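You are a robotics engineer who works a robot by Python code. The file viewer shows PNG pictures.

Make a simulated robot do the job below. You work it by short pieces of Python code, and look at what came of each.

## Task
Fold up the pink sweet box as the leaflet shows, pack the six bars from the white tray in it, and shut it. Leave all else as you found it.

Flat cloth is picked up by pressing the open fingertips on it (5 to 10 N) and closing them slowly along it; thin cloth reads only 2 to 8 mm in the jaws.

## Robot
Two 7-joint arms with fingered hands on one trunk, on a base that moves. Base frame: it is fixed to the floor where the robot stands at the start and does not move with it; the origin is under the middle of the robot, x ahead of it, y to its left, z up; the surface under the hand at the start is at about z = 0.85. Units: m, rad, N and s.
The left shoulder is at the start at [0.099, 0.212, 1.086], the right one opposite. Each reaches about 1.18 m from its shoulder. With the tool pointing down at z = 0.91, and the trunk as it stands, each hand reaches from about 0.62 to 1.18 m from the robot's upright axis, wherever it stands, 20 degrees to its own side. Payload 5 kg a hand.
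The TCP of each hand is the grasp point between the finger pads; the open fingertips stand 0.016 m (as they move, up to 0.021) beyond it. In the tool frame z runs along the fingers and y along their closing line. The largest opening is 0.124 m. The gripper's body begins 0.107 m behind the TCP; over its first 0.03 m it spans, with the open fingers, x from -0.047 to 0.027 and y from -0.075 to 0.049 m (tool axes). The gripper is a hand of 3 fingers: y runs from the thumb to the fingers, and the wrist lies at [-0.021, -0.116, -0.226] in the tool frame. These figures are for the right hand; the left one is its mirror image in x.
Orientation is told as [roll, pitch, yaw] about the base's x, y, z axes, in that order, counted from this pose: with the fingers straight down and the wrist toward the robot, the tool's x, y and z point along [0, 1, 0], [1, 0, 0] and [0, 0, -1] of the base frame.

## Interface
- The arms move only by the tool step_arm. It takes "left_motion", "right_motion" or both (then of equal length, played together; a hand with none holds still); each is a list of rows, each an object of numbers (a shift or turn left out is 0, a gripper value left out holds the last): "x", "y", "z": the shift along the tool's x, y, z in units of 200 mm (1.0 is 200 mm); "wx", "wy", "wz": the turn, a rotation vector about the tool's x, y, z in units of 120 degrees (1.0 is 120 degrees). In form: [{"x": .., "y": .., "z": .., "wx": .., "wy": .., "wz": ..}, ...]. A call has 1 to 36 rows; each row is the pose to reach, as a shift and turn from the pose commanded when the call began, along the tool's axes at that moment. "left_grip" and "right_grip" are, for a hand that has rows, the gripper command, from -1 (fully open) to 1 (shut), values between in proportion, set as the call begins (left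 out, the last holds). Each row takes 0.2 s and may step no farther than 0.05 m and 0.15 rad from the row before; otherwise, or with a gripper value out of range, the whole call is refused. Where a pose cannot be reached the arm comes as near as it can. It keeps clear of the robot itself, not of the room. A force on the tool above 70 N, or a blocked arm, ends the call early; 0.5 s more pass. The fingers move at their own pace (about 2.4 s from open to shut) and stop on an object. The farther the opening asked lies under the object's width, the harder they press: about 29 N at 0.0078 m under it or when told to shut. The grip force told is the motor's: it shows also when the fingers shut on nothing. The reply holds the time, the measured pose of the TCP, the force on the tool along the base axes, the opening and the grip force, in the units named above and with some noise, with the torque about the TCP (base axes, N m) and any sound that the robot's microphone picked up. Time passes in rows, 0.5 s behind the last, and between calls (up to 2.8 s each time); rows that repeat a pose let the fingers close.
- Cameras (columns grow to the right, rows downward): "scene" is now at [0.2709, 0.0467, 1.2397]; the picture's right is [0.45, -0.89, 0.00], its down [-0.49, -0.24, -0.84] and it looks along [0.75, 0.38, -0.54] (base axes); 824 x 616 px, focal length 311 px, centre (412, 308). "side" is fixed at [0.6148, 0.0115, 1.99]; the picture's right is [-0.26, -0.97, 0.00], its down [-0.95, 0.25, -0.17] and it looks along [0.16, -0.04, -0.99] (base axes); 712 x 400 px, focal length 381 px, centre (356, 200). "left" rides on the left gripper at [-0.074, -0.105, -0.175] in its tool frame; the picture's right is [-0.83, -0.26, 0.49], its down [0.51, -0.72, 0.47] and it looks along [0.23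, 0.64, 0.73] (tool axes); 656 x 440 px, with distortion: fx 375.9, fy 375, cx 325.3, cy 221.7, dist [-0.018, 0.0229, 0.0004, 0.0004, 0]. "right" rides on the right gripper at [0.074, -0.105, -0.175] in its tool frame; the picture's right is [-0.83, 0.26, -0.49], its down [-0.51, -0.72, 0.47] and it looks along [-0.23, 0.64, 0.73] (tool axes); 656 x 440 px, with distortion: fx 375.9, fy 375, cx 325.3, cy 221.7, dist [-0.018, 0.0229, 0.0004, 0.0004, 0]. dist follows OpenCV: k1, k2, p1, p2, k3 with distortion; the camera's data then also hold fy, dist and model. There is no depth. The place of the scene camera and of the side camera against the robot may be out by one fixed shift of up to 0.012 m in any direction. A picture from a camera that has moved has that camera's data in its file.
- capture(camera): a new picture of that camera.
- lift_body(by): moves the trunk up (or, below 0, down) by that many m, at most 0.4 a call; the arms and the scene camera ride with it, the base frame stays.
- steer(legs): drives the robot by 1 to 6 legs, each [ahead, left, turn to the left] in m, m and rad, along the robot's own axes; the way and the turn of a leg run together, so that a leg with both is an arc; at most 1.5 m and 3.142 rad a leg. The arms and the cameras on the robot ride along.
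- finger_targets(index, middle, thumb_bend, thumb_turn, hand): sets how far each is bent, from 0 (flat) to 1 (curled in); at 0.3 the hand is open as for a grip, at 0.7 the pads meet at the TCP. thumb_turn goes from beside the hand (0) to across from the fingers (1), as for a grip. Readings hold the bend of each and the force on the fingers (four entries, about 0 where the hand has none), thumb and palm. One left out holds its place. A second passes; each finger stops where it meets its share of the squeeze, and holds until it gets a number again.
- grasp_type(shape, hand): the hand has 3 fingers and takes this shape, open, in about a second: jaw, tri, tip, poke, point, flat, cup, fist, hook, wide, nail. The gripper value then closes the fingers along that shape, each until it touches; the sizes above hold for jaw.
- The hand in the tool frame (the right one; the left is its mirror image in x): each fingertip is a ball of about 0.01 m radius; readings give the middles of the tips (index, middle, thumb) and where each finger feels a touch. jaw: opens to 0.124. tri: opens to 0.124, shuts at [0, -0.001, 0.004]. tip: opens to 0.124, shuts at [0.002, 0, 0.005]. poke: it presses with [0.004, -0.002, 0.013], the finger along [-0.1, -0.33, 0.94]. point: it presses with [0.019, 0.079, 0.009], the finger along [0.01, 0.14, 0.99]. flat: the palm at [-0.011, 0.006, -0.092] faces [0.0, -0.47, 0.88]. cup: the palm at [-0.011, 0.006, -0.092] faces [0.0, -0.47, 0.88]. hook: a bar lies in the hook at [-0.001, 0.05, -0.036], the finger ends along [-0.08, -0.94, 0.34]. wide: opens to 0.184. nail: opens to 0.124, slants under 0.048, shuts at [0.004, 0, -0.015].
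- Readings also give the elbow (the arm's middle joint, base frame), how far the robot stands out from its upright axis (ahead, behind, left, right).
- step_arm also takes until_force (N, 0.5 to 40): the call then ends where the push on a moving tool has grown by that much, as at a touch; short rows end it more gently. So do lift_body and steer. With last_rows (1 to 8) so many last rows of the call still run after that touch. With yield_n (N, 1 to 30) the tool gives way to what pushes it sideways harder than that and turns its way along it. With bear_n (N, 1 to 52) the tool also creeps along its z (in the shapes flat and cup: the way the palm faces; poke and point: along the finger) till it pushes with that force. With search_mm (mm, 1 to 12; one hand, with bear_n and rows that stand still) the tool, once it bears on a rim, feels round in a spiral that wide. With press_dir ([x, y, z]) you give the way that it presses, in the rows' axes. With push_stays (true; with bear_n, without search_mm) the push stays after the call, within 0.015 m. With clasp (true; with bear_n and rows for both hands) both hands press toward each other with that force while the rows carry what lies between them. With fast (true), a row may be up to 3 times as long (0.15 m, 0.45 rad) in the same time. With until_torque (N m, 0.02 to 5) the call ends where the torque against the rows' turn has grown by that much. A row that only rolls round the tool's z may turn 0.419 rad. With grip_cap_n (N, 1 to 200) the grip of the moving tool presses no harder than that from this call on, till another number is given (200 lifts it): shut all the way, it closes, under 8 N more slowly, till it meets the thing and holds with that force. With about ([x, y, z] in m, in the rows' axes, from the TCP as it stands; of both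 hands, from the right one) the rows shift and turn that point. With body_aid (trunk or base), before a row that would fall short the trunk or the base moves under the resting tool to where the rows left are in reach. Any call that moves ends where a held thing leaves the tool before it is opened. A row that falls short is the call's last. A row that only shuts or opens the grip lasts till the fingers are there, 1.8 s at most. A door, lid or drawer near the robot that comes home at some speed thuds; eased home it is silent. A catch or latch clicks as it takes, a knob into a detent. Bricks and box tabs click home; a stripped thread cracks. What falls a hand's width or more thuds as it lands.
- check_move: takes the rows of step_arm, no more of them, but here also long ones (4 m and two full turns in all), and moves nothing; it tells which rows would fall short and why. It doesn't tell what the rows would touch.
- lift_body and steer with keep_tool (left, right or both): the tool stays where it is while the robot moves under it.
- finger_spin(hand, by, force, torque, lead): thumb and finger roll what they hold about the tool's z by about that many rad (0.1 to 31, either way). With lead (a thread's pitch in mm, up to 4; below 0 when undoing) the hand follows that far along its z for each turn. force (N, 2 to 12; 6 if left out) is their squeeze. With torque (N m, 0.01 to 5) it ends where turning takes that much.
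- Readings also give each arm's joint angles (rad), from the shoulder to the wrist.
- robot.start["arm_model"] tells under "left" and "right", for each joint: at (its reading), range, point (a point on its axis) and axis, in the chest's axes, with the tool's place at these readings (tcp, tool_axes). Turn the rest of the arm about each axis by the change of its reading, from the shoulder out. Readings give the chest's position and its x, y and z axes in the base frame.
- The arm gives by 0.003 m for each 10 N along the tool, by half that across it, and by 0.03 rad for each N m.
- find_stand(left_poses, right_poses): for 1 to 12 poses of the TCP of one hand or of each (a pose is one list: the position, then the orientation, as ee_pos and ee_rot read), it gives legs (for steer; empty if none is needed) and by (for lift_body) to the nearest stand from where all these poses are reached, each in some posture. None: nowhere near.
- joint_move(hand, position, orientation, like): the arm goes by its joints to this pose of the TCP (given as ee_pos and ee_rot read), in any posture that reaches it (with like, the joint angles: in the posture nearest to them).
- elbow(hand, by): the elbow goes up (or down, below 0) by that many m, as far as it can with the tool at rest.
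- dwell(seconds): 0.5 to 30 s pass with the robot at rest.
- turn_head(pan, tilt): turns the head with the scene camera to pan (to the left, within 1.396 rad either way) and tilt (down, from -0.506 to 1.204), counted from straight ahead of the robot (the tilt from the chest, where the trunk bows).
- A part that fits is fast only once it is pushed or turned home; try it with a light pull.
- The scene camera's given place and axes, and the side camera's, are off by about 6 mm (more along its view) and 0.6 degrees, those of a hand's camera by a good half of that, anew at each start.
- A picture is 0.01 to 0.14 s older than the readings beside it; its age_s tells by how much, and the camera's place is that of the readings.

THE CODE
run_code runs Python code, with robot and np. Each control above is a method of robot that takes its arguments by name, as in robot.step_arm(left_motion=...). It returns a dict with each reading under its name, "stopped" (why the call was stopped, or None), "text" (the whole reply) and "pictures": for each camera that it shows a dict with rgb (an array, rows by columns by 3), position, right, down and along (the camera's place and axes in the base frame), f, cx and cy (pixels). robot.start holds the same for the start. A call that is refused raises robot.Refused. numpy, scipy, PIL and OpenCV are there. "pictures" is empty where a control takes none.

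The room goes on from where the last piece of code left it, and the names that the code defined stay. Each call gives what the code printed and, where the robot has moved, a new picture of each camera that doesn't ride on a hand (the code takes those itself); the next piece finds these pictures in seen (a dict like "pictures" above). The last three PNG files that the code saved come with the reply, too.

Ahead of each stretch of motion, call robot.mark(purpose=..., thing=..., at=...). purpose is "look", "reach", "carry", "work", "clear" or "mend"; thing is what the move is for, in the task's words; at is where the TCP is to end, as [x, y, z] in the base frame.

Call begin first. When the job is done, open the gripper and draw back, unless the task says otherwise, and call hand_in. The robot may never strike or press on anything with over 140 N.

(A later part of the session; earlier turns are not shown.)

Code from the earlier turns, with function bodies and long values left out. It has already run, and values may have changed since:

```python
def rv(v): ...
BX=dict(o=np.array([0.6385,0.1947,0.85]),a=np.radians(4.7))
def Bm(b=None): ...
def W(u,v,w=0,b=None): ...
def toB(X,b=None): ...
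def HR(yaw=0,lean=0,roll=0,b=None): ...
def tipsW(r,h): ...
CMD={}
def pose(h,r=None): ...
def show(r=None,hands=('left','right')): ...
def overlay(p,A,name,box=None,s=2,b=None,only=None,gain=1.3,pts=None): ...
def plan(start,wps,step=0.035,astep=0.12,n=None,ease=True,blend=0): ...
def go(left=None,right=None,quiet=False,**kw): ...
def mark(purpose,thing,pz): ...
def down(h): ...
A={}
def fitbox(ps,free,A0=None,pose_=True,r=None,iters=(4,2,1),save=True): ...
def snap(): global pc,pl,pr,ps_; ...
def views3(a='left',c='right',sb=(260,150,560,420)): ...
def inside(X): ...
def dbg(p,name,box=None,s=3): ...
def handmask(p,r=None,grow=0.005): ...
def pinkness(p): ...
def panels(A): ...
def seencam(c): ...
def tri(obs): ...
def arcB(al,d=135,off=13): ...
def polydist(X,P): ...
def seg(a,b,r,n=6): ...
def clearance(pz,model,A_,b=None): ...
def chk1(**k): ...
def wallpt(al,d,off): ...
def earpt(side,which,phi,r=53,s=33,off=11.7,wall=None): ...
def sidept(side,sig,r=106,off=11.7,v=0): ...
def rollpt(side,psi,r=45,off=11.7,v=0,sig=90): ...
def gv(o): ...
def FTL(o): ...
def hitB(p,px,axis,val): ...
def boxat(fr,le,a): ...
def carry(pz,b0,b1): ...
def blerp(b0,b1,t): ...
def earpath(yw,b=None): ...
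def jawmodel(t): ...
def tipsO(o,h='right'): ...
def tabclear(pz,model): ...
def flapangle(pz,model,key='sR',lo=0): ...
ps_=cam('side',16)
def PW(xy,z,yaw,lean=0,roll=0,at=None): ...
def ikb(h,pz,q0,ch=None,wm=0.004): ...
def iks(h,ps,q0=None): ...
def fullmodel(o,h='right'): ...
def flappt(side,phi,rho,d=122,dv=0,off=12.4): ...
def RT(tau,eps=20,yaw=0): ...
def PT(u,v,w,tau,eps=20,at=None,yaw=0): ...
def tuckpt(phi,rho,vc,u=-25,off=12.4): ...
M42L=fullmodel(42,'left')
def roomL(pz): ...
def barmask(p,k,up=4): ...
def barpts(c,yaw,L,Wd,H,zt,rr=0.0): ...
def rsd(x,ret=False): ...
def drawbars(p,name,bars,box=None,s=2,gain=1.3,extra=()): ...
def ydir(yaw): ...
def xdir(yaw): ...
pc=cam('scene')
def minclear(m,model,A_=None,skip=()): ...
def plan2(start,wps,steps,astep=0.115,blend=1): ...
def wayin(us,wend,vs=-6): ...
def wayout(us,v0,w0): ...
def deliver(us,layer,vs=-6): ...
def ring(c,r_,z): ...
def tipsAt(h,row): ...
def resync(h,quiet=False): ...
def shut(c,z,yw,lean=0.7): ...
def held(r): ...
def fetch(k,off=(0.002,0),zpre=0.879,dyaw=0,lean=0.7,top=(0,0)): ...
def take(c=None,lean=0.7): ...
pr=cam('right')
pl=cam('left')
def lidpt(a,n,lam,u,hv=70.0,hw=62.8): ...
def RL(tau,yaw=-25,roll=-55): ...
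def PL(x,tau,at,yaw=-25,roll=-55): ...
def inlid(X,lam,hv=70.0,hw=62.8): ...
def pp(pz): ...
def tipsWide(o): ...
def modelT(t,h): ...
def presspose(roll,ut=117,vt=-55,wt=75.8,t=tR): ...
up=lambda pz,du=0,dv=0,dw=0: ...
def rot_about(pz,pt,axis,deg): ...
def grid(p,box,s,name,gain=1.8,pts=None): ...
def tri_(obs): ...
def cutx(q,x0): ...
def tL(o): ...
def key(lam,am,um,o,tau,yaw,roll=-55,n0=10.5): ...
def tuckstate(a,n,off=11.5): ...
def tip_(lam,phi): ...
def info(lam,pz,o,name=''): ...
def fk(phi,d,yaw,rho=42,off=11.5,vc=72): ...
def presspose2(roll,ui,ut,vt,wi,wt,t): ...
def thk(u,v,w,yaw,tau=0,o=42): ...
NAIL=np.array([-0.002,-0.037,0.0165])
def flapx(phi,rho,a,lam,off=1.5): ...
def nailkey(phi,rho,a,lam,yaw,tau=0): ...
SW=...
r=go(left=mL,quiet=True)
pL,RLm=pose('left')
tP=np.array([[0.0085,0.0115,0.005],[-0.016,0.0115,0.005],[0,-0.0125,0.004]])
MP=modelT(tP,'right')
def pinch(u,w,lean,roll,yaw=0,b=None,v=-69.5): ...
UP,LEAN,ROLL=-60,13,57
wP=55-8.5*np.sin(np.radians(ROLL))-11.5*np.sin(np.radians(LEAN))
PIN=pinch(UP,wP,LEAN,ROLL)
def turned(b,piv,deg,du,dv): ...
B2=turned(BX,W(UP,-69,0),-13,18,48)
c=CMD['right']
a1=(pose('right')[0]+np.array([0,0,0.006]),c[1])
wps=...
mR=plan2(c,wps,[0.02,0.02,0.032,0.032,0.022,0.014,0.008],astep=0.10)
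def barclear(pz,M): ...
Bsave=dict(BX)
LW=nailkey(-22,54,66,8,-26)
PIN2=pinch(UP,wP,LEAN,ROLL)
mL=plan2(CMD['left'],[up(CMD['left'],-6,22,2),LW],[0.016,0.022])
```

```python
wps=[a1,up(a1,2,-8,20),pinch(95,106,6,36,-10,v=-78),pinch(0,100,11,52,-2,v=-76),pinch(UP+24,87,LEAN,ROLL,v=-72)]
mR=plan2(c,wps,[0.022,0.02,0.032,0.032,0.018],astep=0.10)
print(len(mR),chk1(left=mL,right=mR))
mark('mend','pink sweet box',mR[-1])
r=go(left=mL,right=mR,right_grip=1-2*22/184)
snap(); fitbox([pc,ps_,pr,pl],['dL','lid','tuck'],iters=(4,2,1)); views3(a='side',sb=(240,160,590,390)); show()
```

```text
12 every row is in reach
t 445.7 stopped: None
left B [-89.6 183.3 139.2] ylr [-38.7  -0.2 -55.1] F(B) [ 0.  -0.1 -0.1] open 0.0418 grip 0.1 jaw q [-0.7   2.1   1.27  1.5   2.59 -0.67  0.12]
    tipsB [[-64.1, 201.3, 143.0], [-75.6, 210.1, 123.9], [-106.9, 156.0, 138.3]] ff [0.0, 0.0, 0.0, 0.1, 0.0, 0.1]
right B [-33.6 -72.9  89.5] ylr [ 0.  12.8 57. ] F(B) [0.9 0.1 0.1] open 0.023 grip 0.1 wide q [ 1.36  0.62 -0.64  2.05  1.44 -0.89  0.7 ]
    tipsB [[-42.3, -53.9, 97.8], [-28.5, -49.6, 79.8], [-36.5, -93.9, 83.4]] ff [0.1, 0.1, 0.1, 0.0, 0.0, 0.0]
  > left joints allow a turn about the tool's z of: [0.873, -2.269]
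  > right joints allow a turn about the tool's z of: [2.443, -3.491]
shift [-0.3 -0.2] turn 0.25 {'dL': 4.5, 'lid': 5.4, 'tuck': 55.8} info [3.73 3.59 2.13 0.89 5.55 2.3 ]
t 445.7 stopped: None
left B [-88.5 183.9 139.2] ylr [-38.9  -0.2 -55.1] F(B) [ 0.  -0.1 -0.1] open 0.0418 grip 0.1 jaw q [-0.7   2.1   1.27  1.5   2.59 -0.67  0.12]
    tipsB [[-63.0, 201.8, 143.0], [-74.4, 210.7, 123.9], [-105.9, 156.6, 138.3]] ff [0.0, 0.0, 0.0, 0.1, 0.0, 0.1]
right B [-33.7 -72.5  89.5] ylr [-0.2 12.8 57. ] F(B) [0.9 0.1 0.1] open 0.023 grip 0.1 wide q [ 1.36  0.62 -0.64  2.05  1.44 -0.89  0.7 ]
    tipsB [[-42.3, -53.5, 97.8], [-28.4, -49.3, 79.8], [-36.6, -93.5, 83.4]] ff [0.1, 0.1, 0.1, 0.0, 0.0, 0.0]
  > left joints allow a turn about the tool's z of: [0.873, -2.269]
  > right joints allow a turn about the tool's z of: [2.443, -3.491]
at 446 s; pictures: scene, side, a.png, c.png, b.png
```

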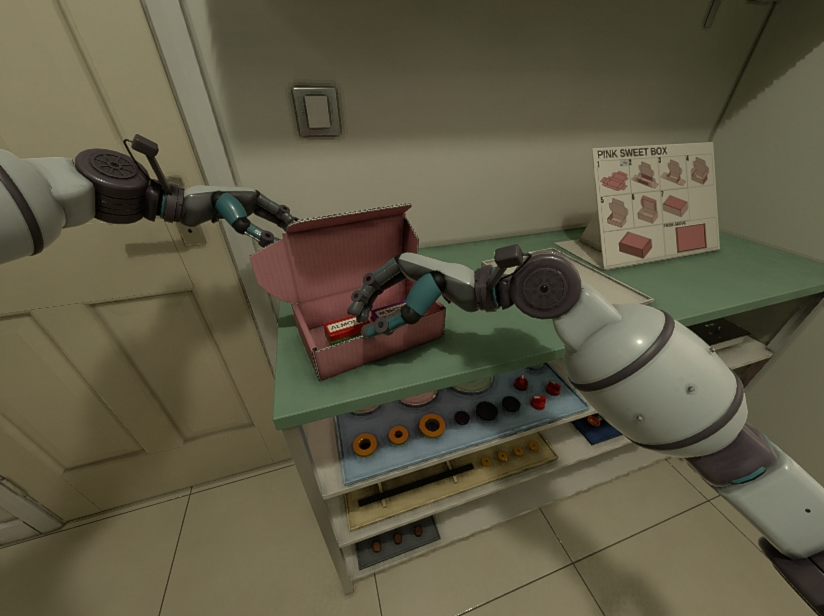

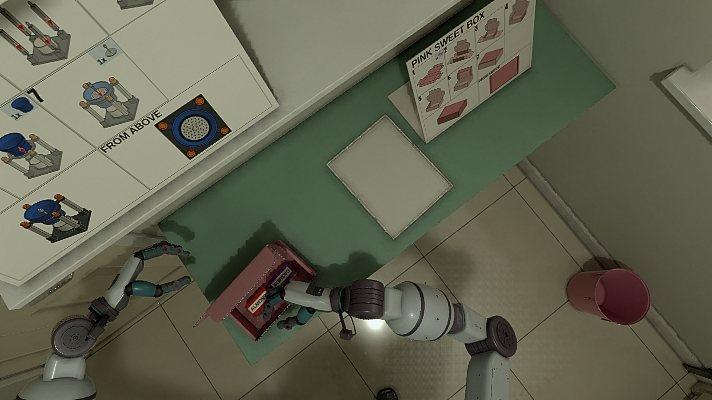

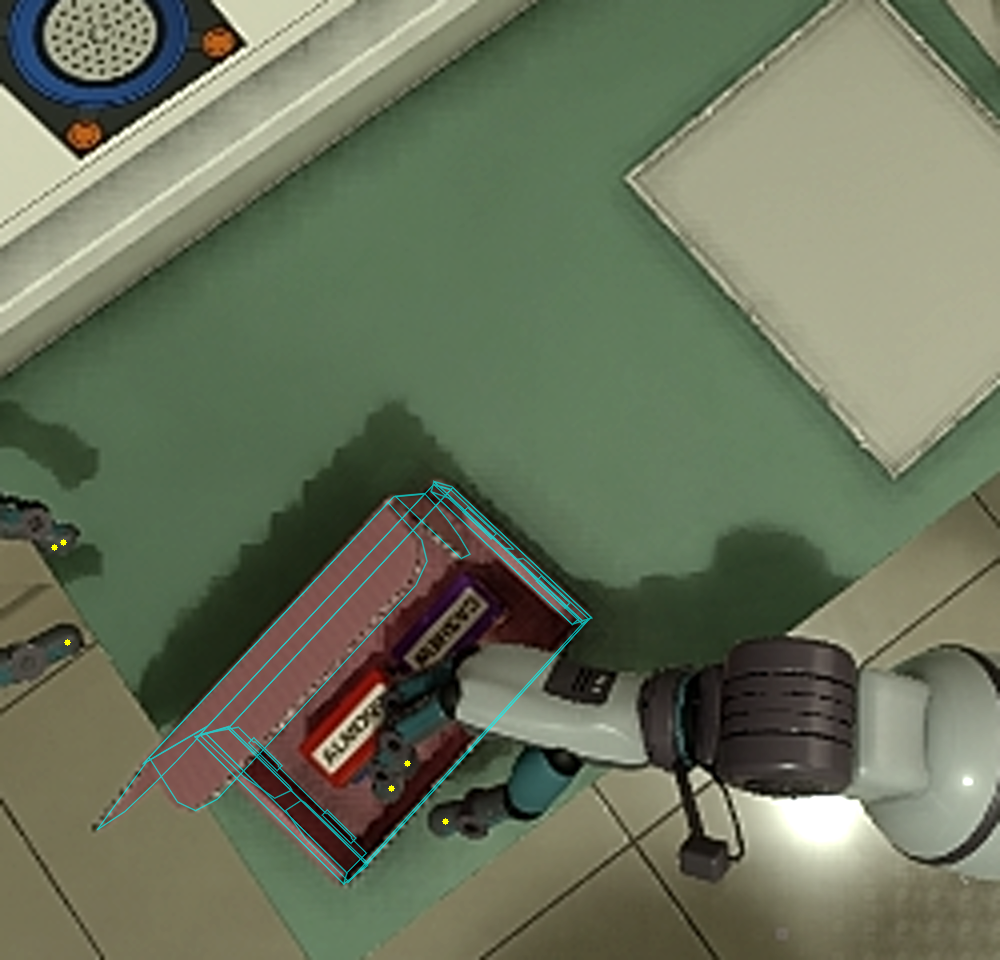

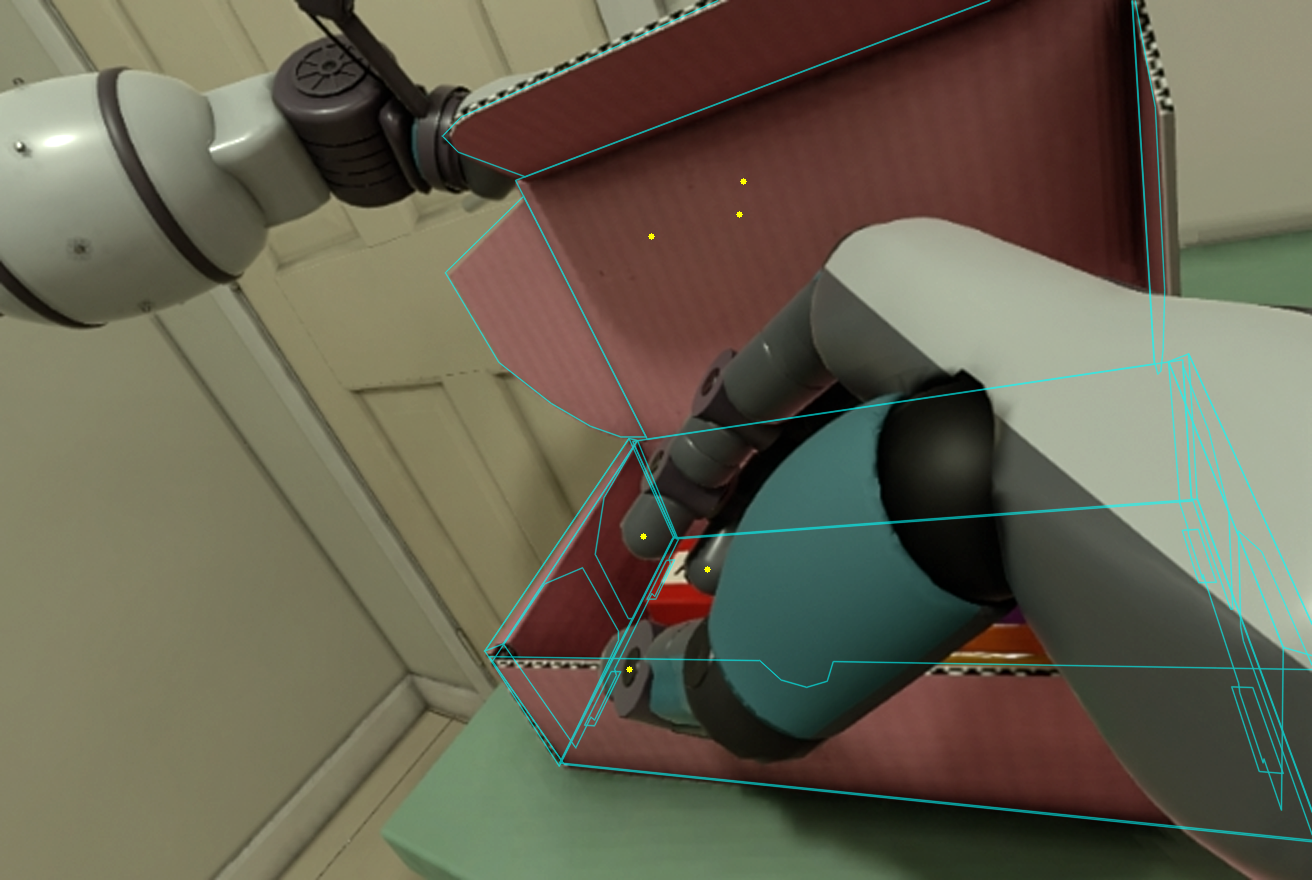

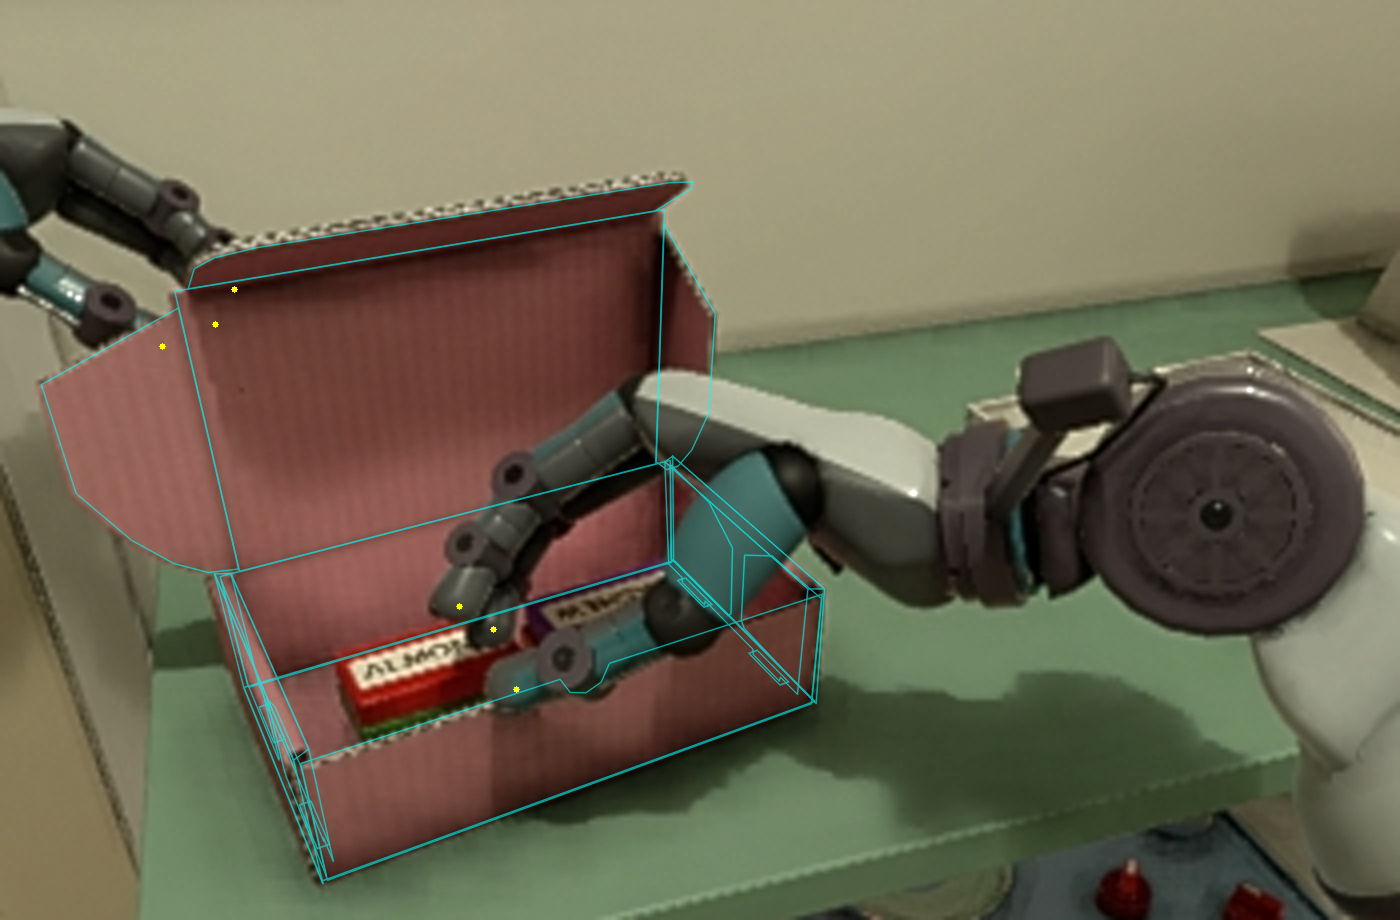

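```python
resync('right')
PIN=pinch(UP,wP+1,LEAN,ROLL,v=-71.5)
mR=plan2(CMD['right'],[up(PIN,6,0,11),PIN],[0.016,0.008])
mark('reach','pink sweet box',PIN)
r=go(right=mR)
if abs(np.array(r['right_force'])).max()<3 and max(r['right_finger forces'])<2:
    r=go(right=[PIN,PIN,PIN],right_grip=1,grip_cap_n=20)
snap(); fitbox([pc,ps_,pr],['dL','lid'],iters=(2,1)); views3(a='left',sb=(240,160,590,390))
```

```text
right cmd [-32.6 -72.3  89. ] [-0.3 13.  57. ] meas [-33.7 -72.5  89.5] [-0.2 12.8 57. ]
t 447.0 stopped: None
right B [-56.3 -72.5  47.3] ylr [-0.2 12.8 57. ] F(B) [ 0.2 -0.4  0.5] open 0.023 grip 0.0 wide q [ 1.3   0.6  -0.68  2.06  1.38 -0.85  0.68]
    tipsB [[-65.0, -53.4, 55.6], [-51.1, -49.2, 37.6], [-59.3, -93.4, 41.2]] ff [0.1, 0.2, 0.0, 0.0, 0.1, 0.0]
  > right joints allow a turn about the tool's z of: [2.443, -3.491]
t 449.0 stopped: None
right B [-56.3 -73.   47.3] ylr [ 0.1 12.9 56.8] F(B) [-0.2  0.4 -0.1] open 0.0002 grip 20.1 wide q [ 1.3   0.6  -0.68  2.06  1.38 -0.85  0.67]
    tipsB [[-65.4, -66.0, 53.8], [-50.2, -63.3, 34.8], [-58.2, -82.2, 44.3]] ff [13.4, 3.1, 0.0, 0.1, 16.9, 0.0]
  > right_touch: [[0.0094, 0.0016, 0.005], [-0.0146, -0.0013, 0.0021], [-0.0005, -0.0027, 0.0041]]
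  > right joints allow a turn about the tool's z of: [2.443, -3.491]
shift [ 0.7 -0.3] turn 0.71 {'dL': 4.1, 'lid': 5.2} info [4.   2.73 2.09 0.89 4.87]
at 449 s; pictures: scene, side, a.png, c.png, b.png
```

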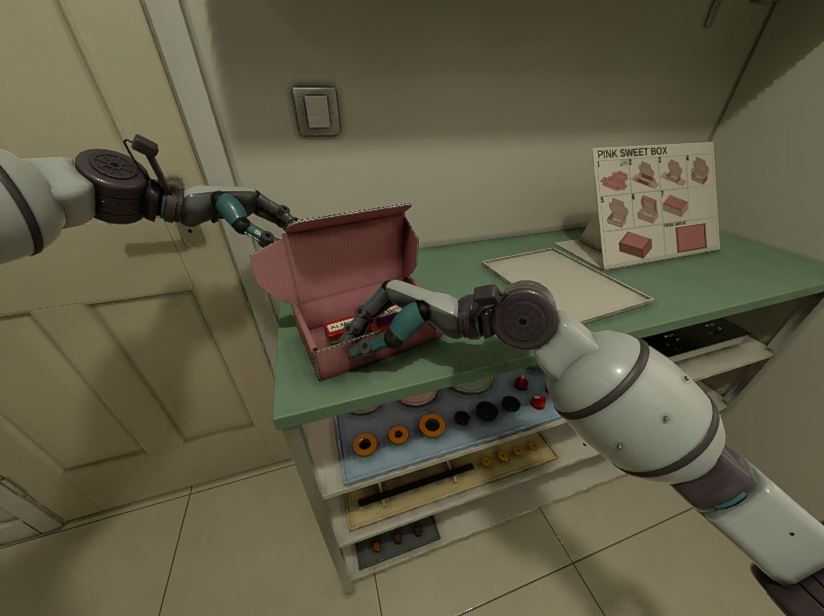

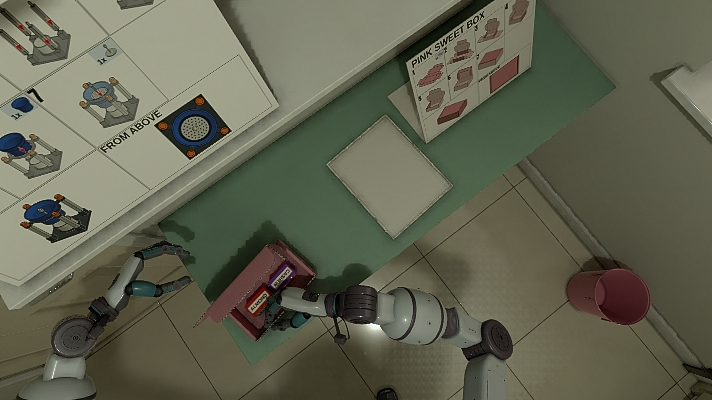

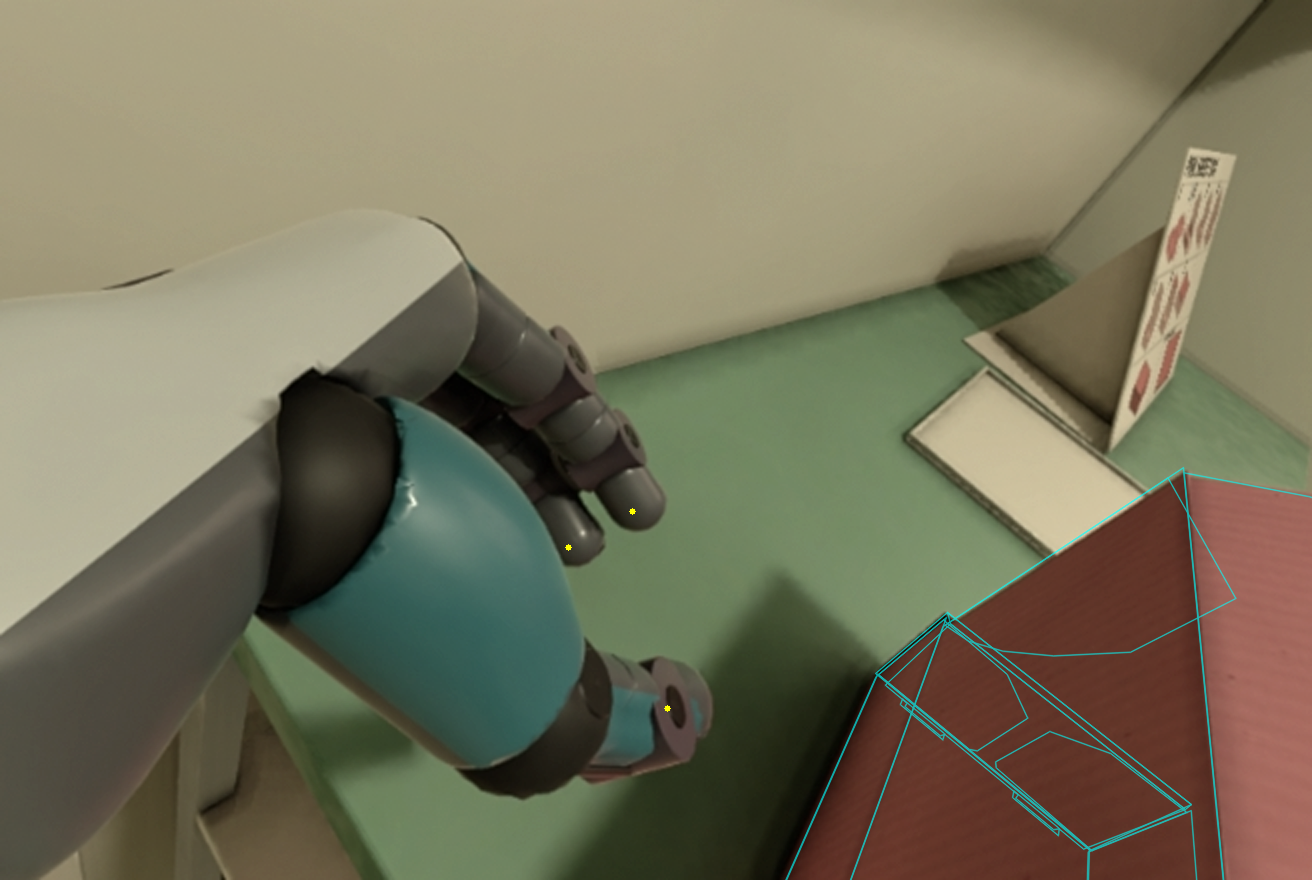

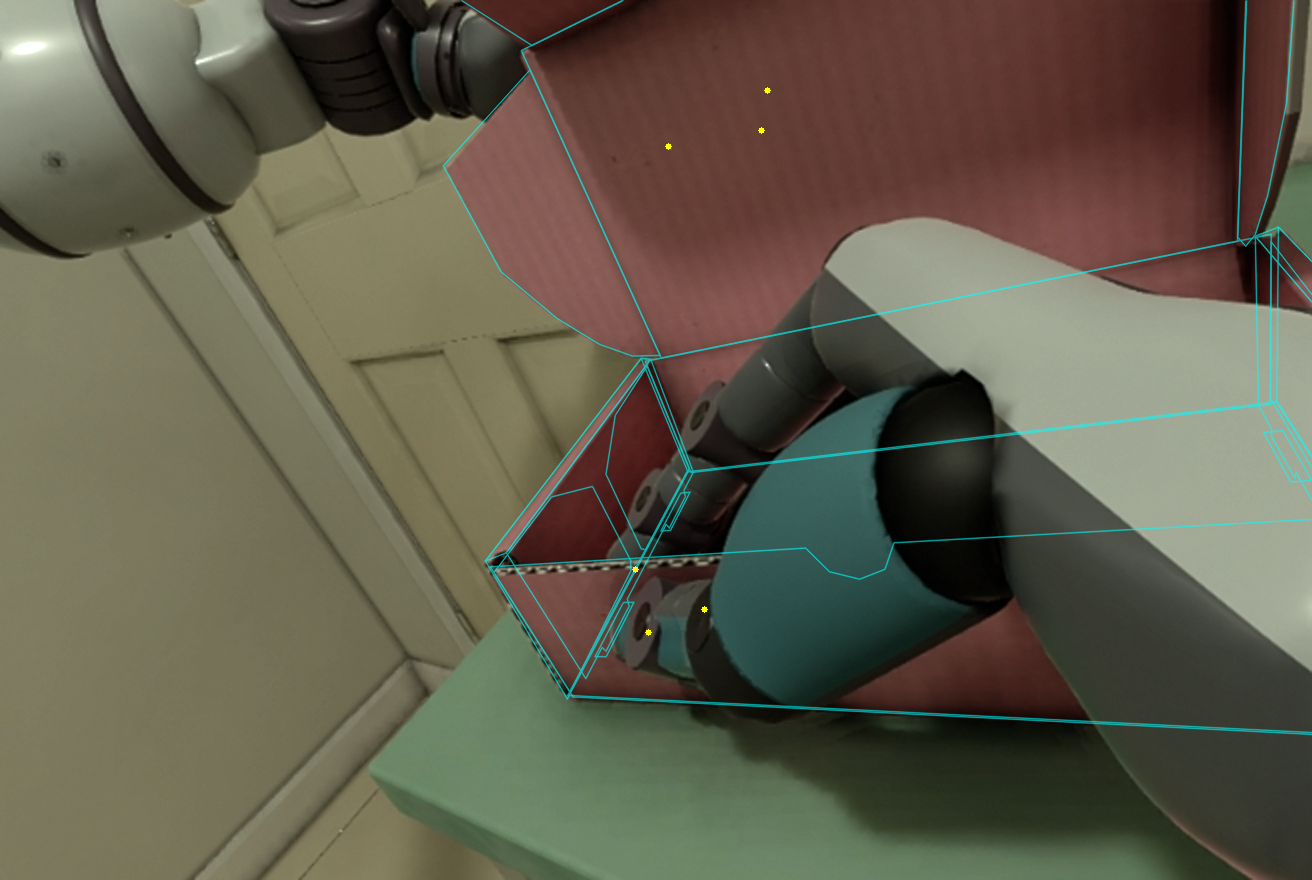

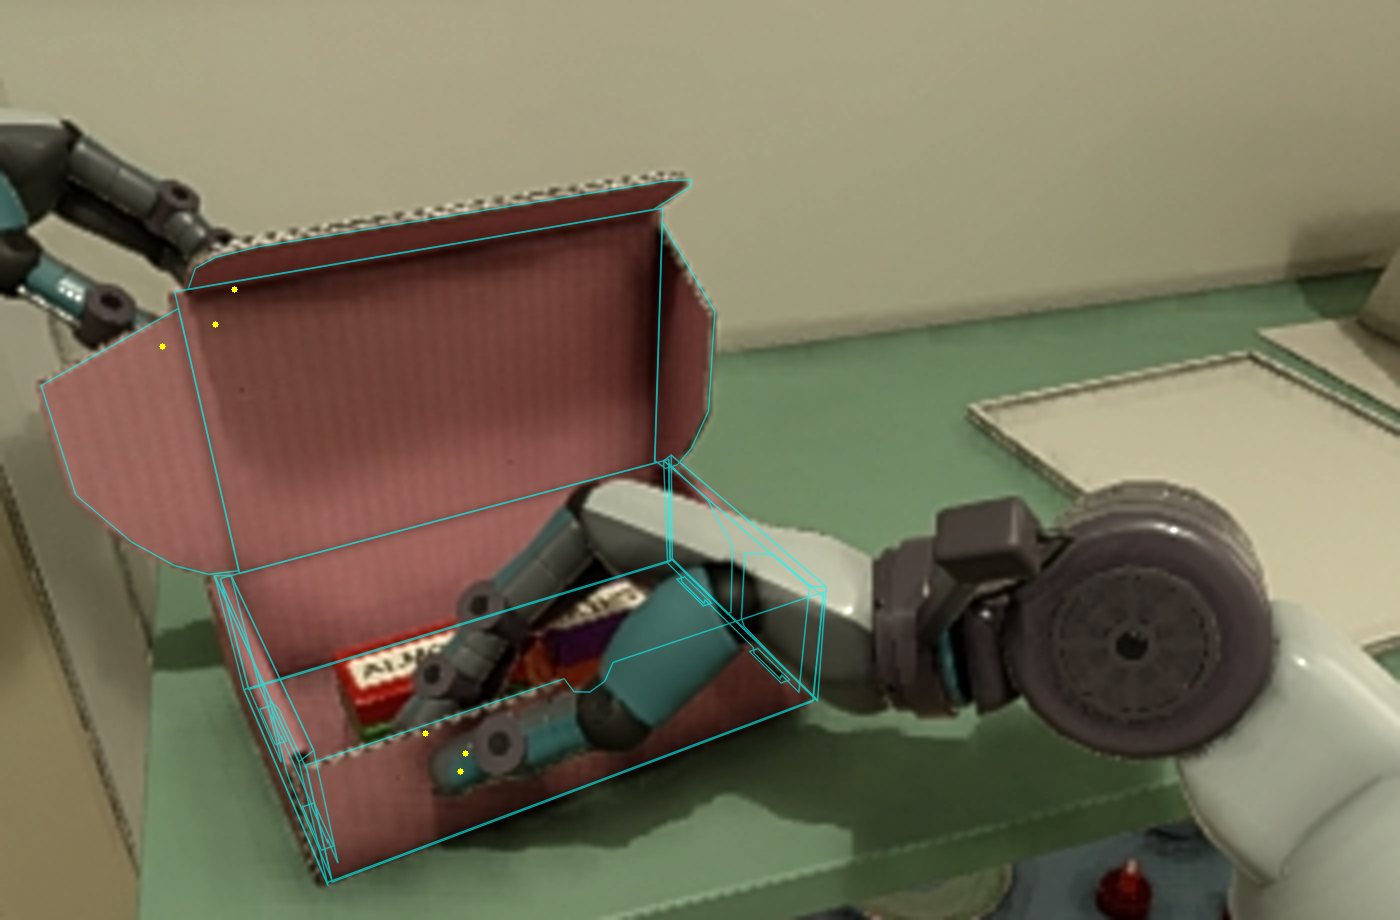

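```python
resync('right')
c=CMD['right']; piv=W(UP,-69,0)
e=up(rot_about(c,piv,[0,0,1],-13),17,49,0)
mR=plan(c,[e],n=8)
print(chk1(right=mR))
mark('mend','pink sweet box',e)
r=go(right=mR)
BX.update(turned(BX,piv,-11,17,49))
snap(); fitbox([pc,ps_,pr,pl],['dL','lid'],iters=(6,3,1)); views3(a='left',sb=(240,150,590,380)); show(); print(BX)
```

```text
right cmd [-58.3 -70.7  48.5] [-0.7 13.  57. ] meas [-57.9 -72.   47.3] [-0.6 12.9 56.8]
every row is in reach
t 450.9 stopped: None
right B [-41.6 -21.7  47.8] ylr [-13.7  12.8  56.9] F(B) [-0.5 -0.6 -0.5] open 0.0002 grip 20.1 wide q [ 1.3   0.55 -0.67  2.06  1.04 -0.84  0.96]
    tipsB [[-48.7, -12.7, 54.3], [-34.9, -13.0, 34.8], [-45.6, -30.2, 44.8]] ff [12.0, 5.5, 0.0, 0.1, 17.8, 0.0]
  > right_touch: [[0.0092, 0.0009, 0.0045], [-0.0149, 0.0002, 0.0022], [0.0, -0.0036, 0.0048]]
  > right joints allow a turn about the tool's z of: [2.269, -3.665]
shift [-8.5  6.4] turn 5.42 {'dL': 4.8, 'lid': 5.1} info [4.14 4.2  2.7  0.75 7.29]
t 450.9 stopped: None
left B [-122.   130.   138.8] ylr [-34.1  -0.2 -55.1] F(B) [-0.4  0.   0. ] open 0.0418 grip 0.0 jaw q [-0.7   2.1   1.27  1.5   2.59 -0.67  0.12]
    tipsB [[-98.1, 150.1, 142.6], [-110.2, 158.0, 123.5], [-137.0, 101.5, 137.9]] ff [0.0, 0.0, 0.1, 0.1, 0.0, 0.0]
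right B [-56.7 -71.8  47.8] ylr [-8.1 12.8 56.9] F(B) [-0.5 -0.7 -0.5] open 0.0002 grip 20.1 wide q [ 1.3   0.55 -0.67  2.06  1.04 -0.84  0.96]
    tipsB [[-64.7, -63.5, 54.3], [-51.0, -62.4, 34.8], [-59.9, -80.6, 44.8]] ff [12.0, 5.5, 0.0, 0.1, 17.8, 0.0]
  > right_touch: [[0.0092, 0.0009, 0.0045], [-0.0149, 0.0002, 0.0022], [0.0, -0.0036, 0.0048]]
  > right joints allow a turn about the tool's z of: [2.269, -3.665]
{'o': array([0.66 , 0.27 , 0.854]), 'a': np.float64(0.4923525500302232)}
at 451 s; pictures: scene, side, a.png, c.png, b.png
```

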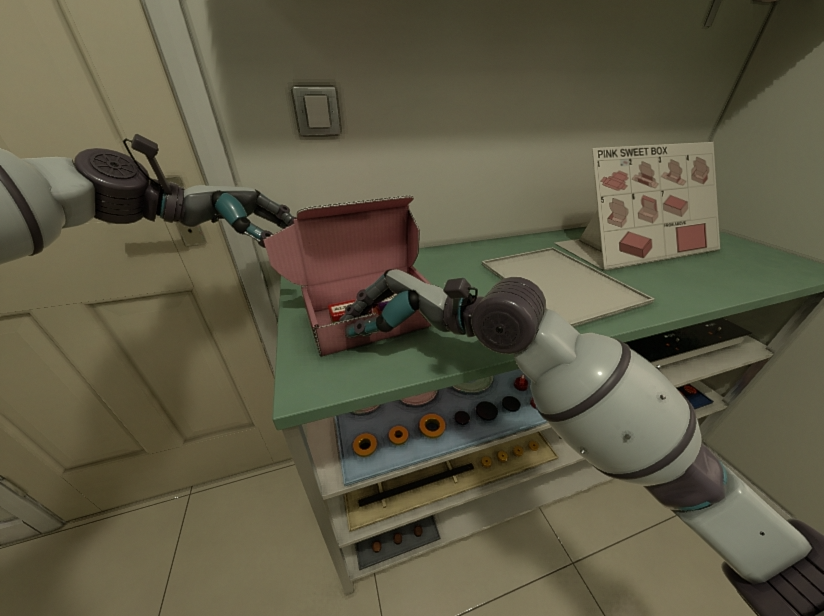

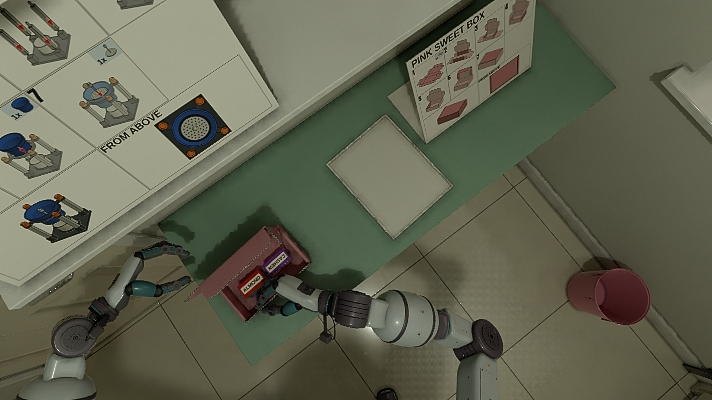

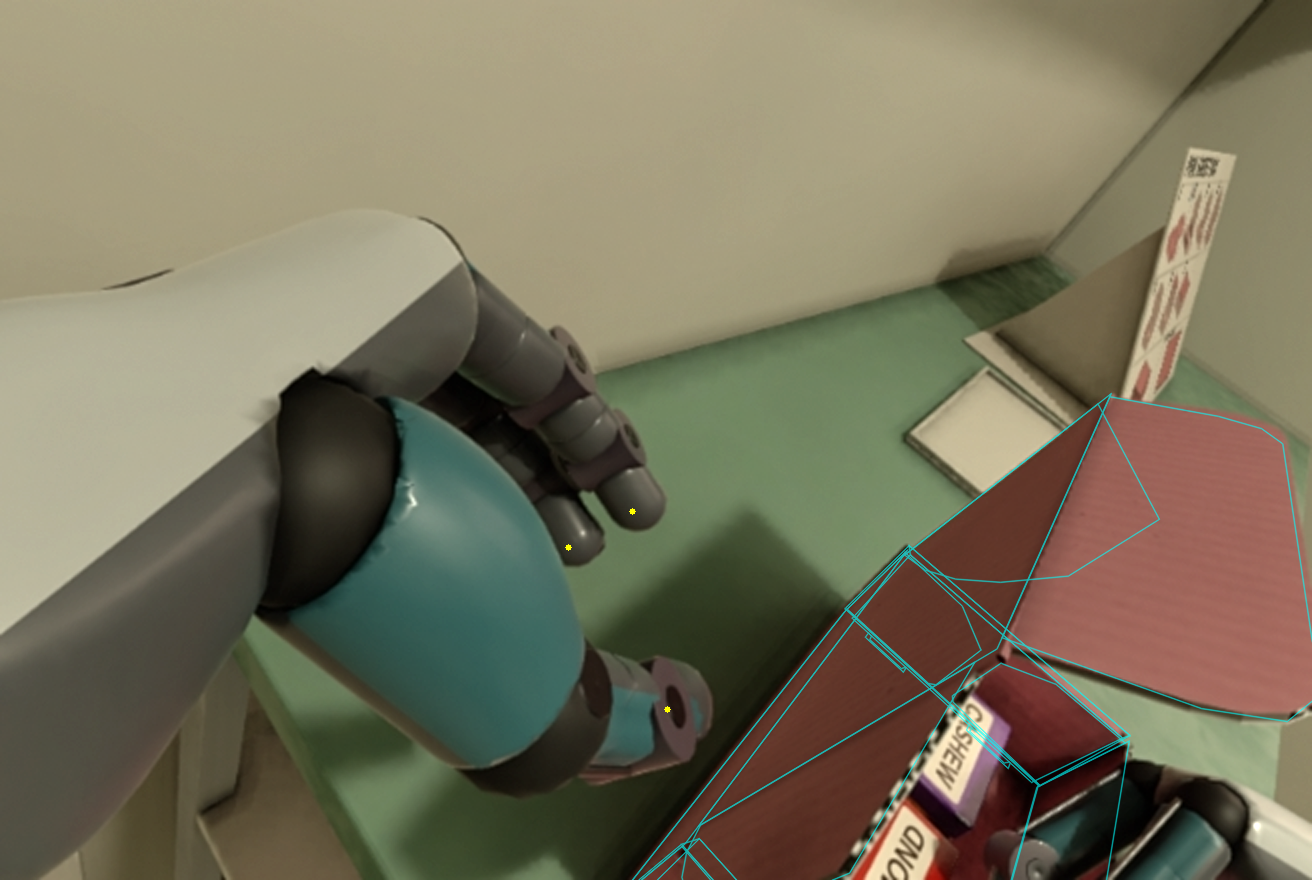

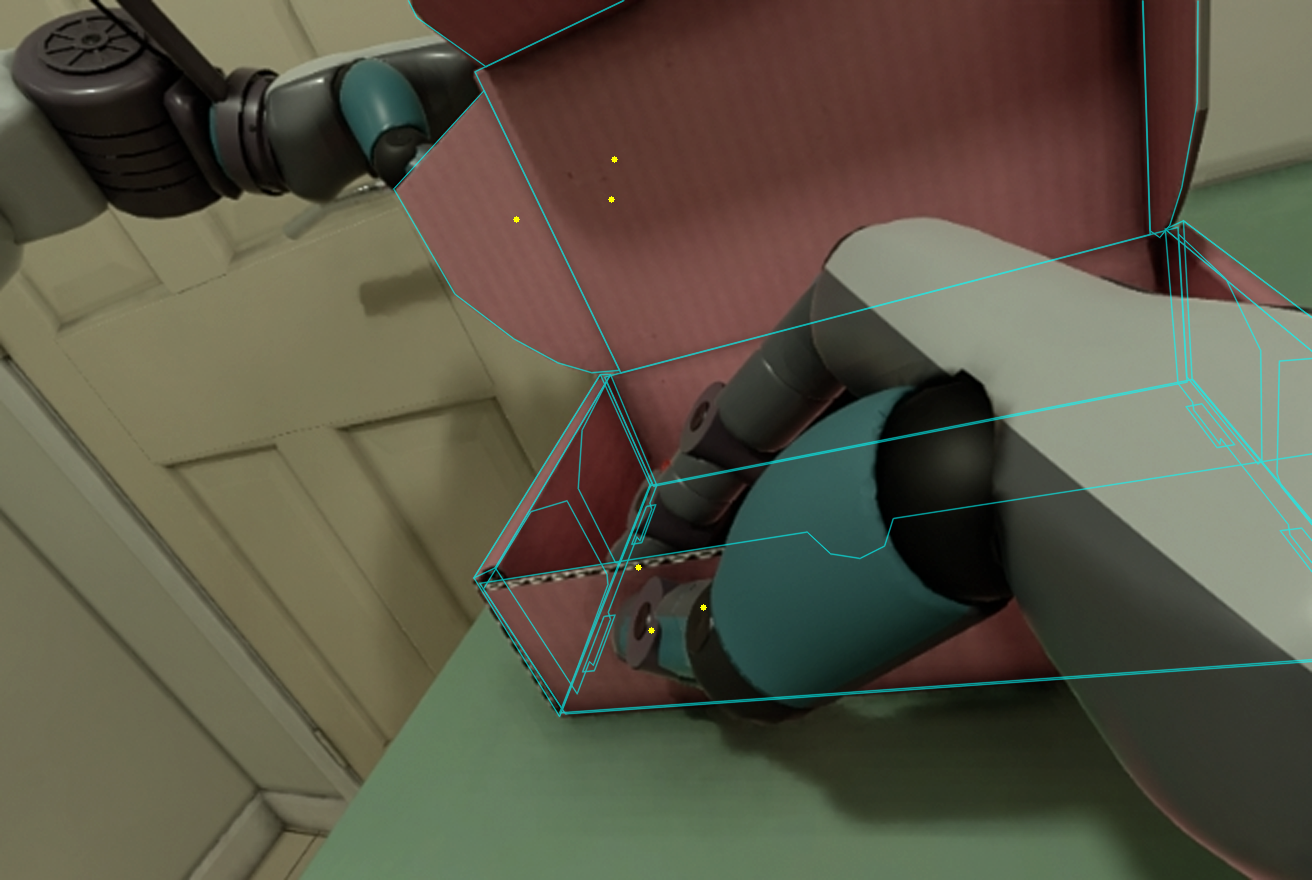

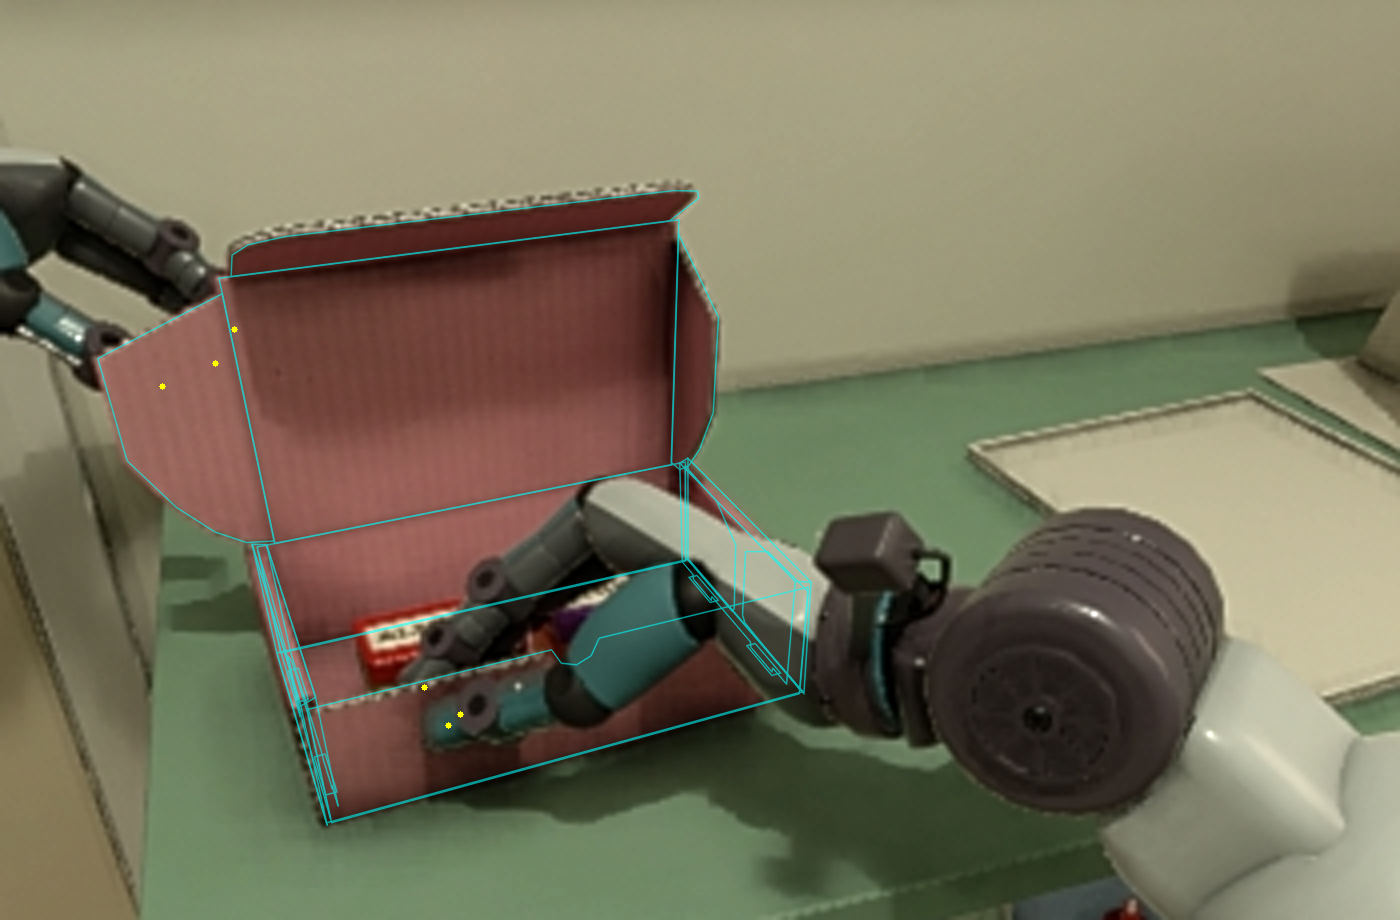

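```python
resync('right'); resync('left')
K=[(9,66,-92,42,0,-28),(20,66,-92,42,5,-28),(38,66,-92,42,9,-28),(58,66,-92,42,0,-28),(70,66,-92,42,0,-28),(90,90,-85,42,0,-28)]
m=plan(CMD['left'],[nailkey(0,50,66,5,-26),nailkey(45,48,64,10,-26)]+[key(*k) for k in K],step=0.045,astep=0.14,ease=False); print(chk1(left=m))
c=CMD['right']; e=up(c,0,0,-1.5)
mark('work','pink sweet box',e)
r=go(right=[e,e,e],bear_n=14,press_dir=down('right'),push_stays=True,right_grip=1,grip_cap_n=28)
snap(); fitbox([pc,ps_,pr,pl],['dL','lid'],iters=(2,1)); overlay(pr,A,'c.png',pts=tipsW(r,'right'))
```

```text
right cmd [-56.7 -72.2  48.6] [-8.1 13.  57. ] meas [-56.7 -71.8  47.8] [-8.1 12.8 56.9]
left cmd [-120.9  131.3  139.1] [-34.4   0.  -55. ] meas [-122.   130.   138.8] [-34.1  -0.2 -55.1]
every row is in reach
t 451.8 stopped: None
right B [-57.2 -73.6  46.5] ylr [-8.2 13.5 57.2] F(B) [-2.3  1.4 17.3] open 0.0002 grip 27.5 wide q [ 1.29  0.55 -0.67  2.06  1.04 -0.83  0.94]
    tipsB [[-62.2, -65.7, 47.8], [-50.4, -63.5, 34.5], [-62.0, -82.1, 43.6]] ff [21.7, 8.8, 0.0, 0.0, 28.1, 0.0]
  > right_touch: [[0.0042, 0.0018, 0.0037], [-0.0152, 0.0011, 0.0023], [-0.0002, -0.0027, 0.0038]]
  > right joints allow a turn about the tool's z of: [2.269, -3.665]
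shift [0.  0.1] turn -0.02 {'dL': 5.3, 'lid': 5.3} info [4.3  4.21 2.69 0.8  7.49]
at 452 s; pictures: scene, side, c.png
```

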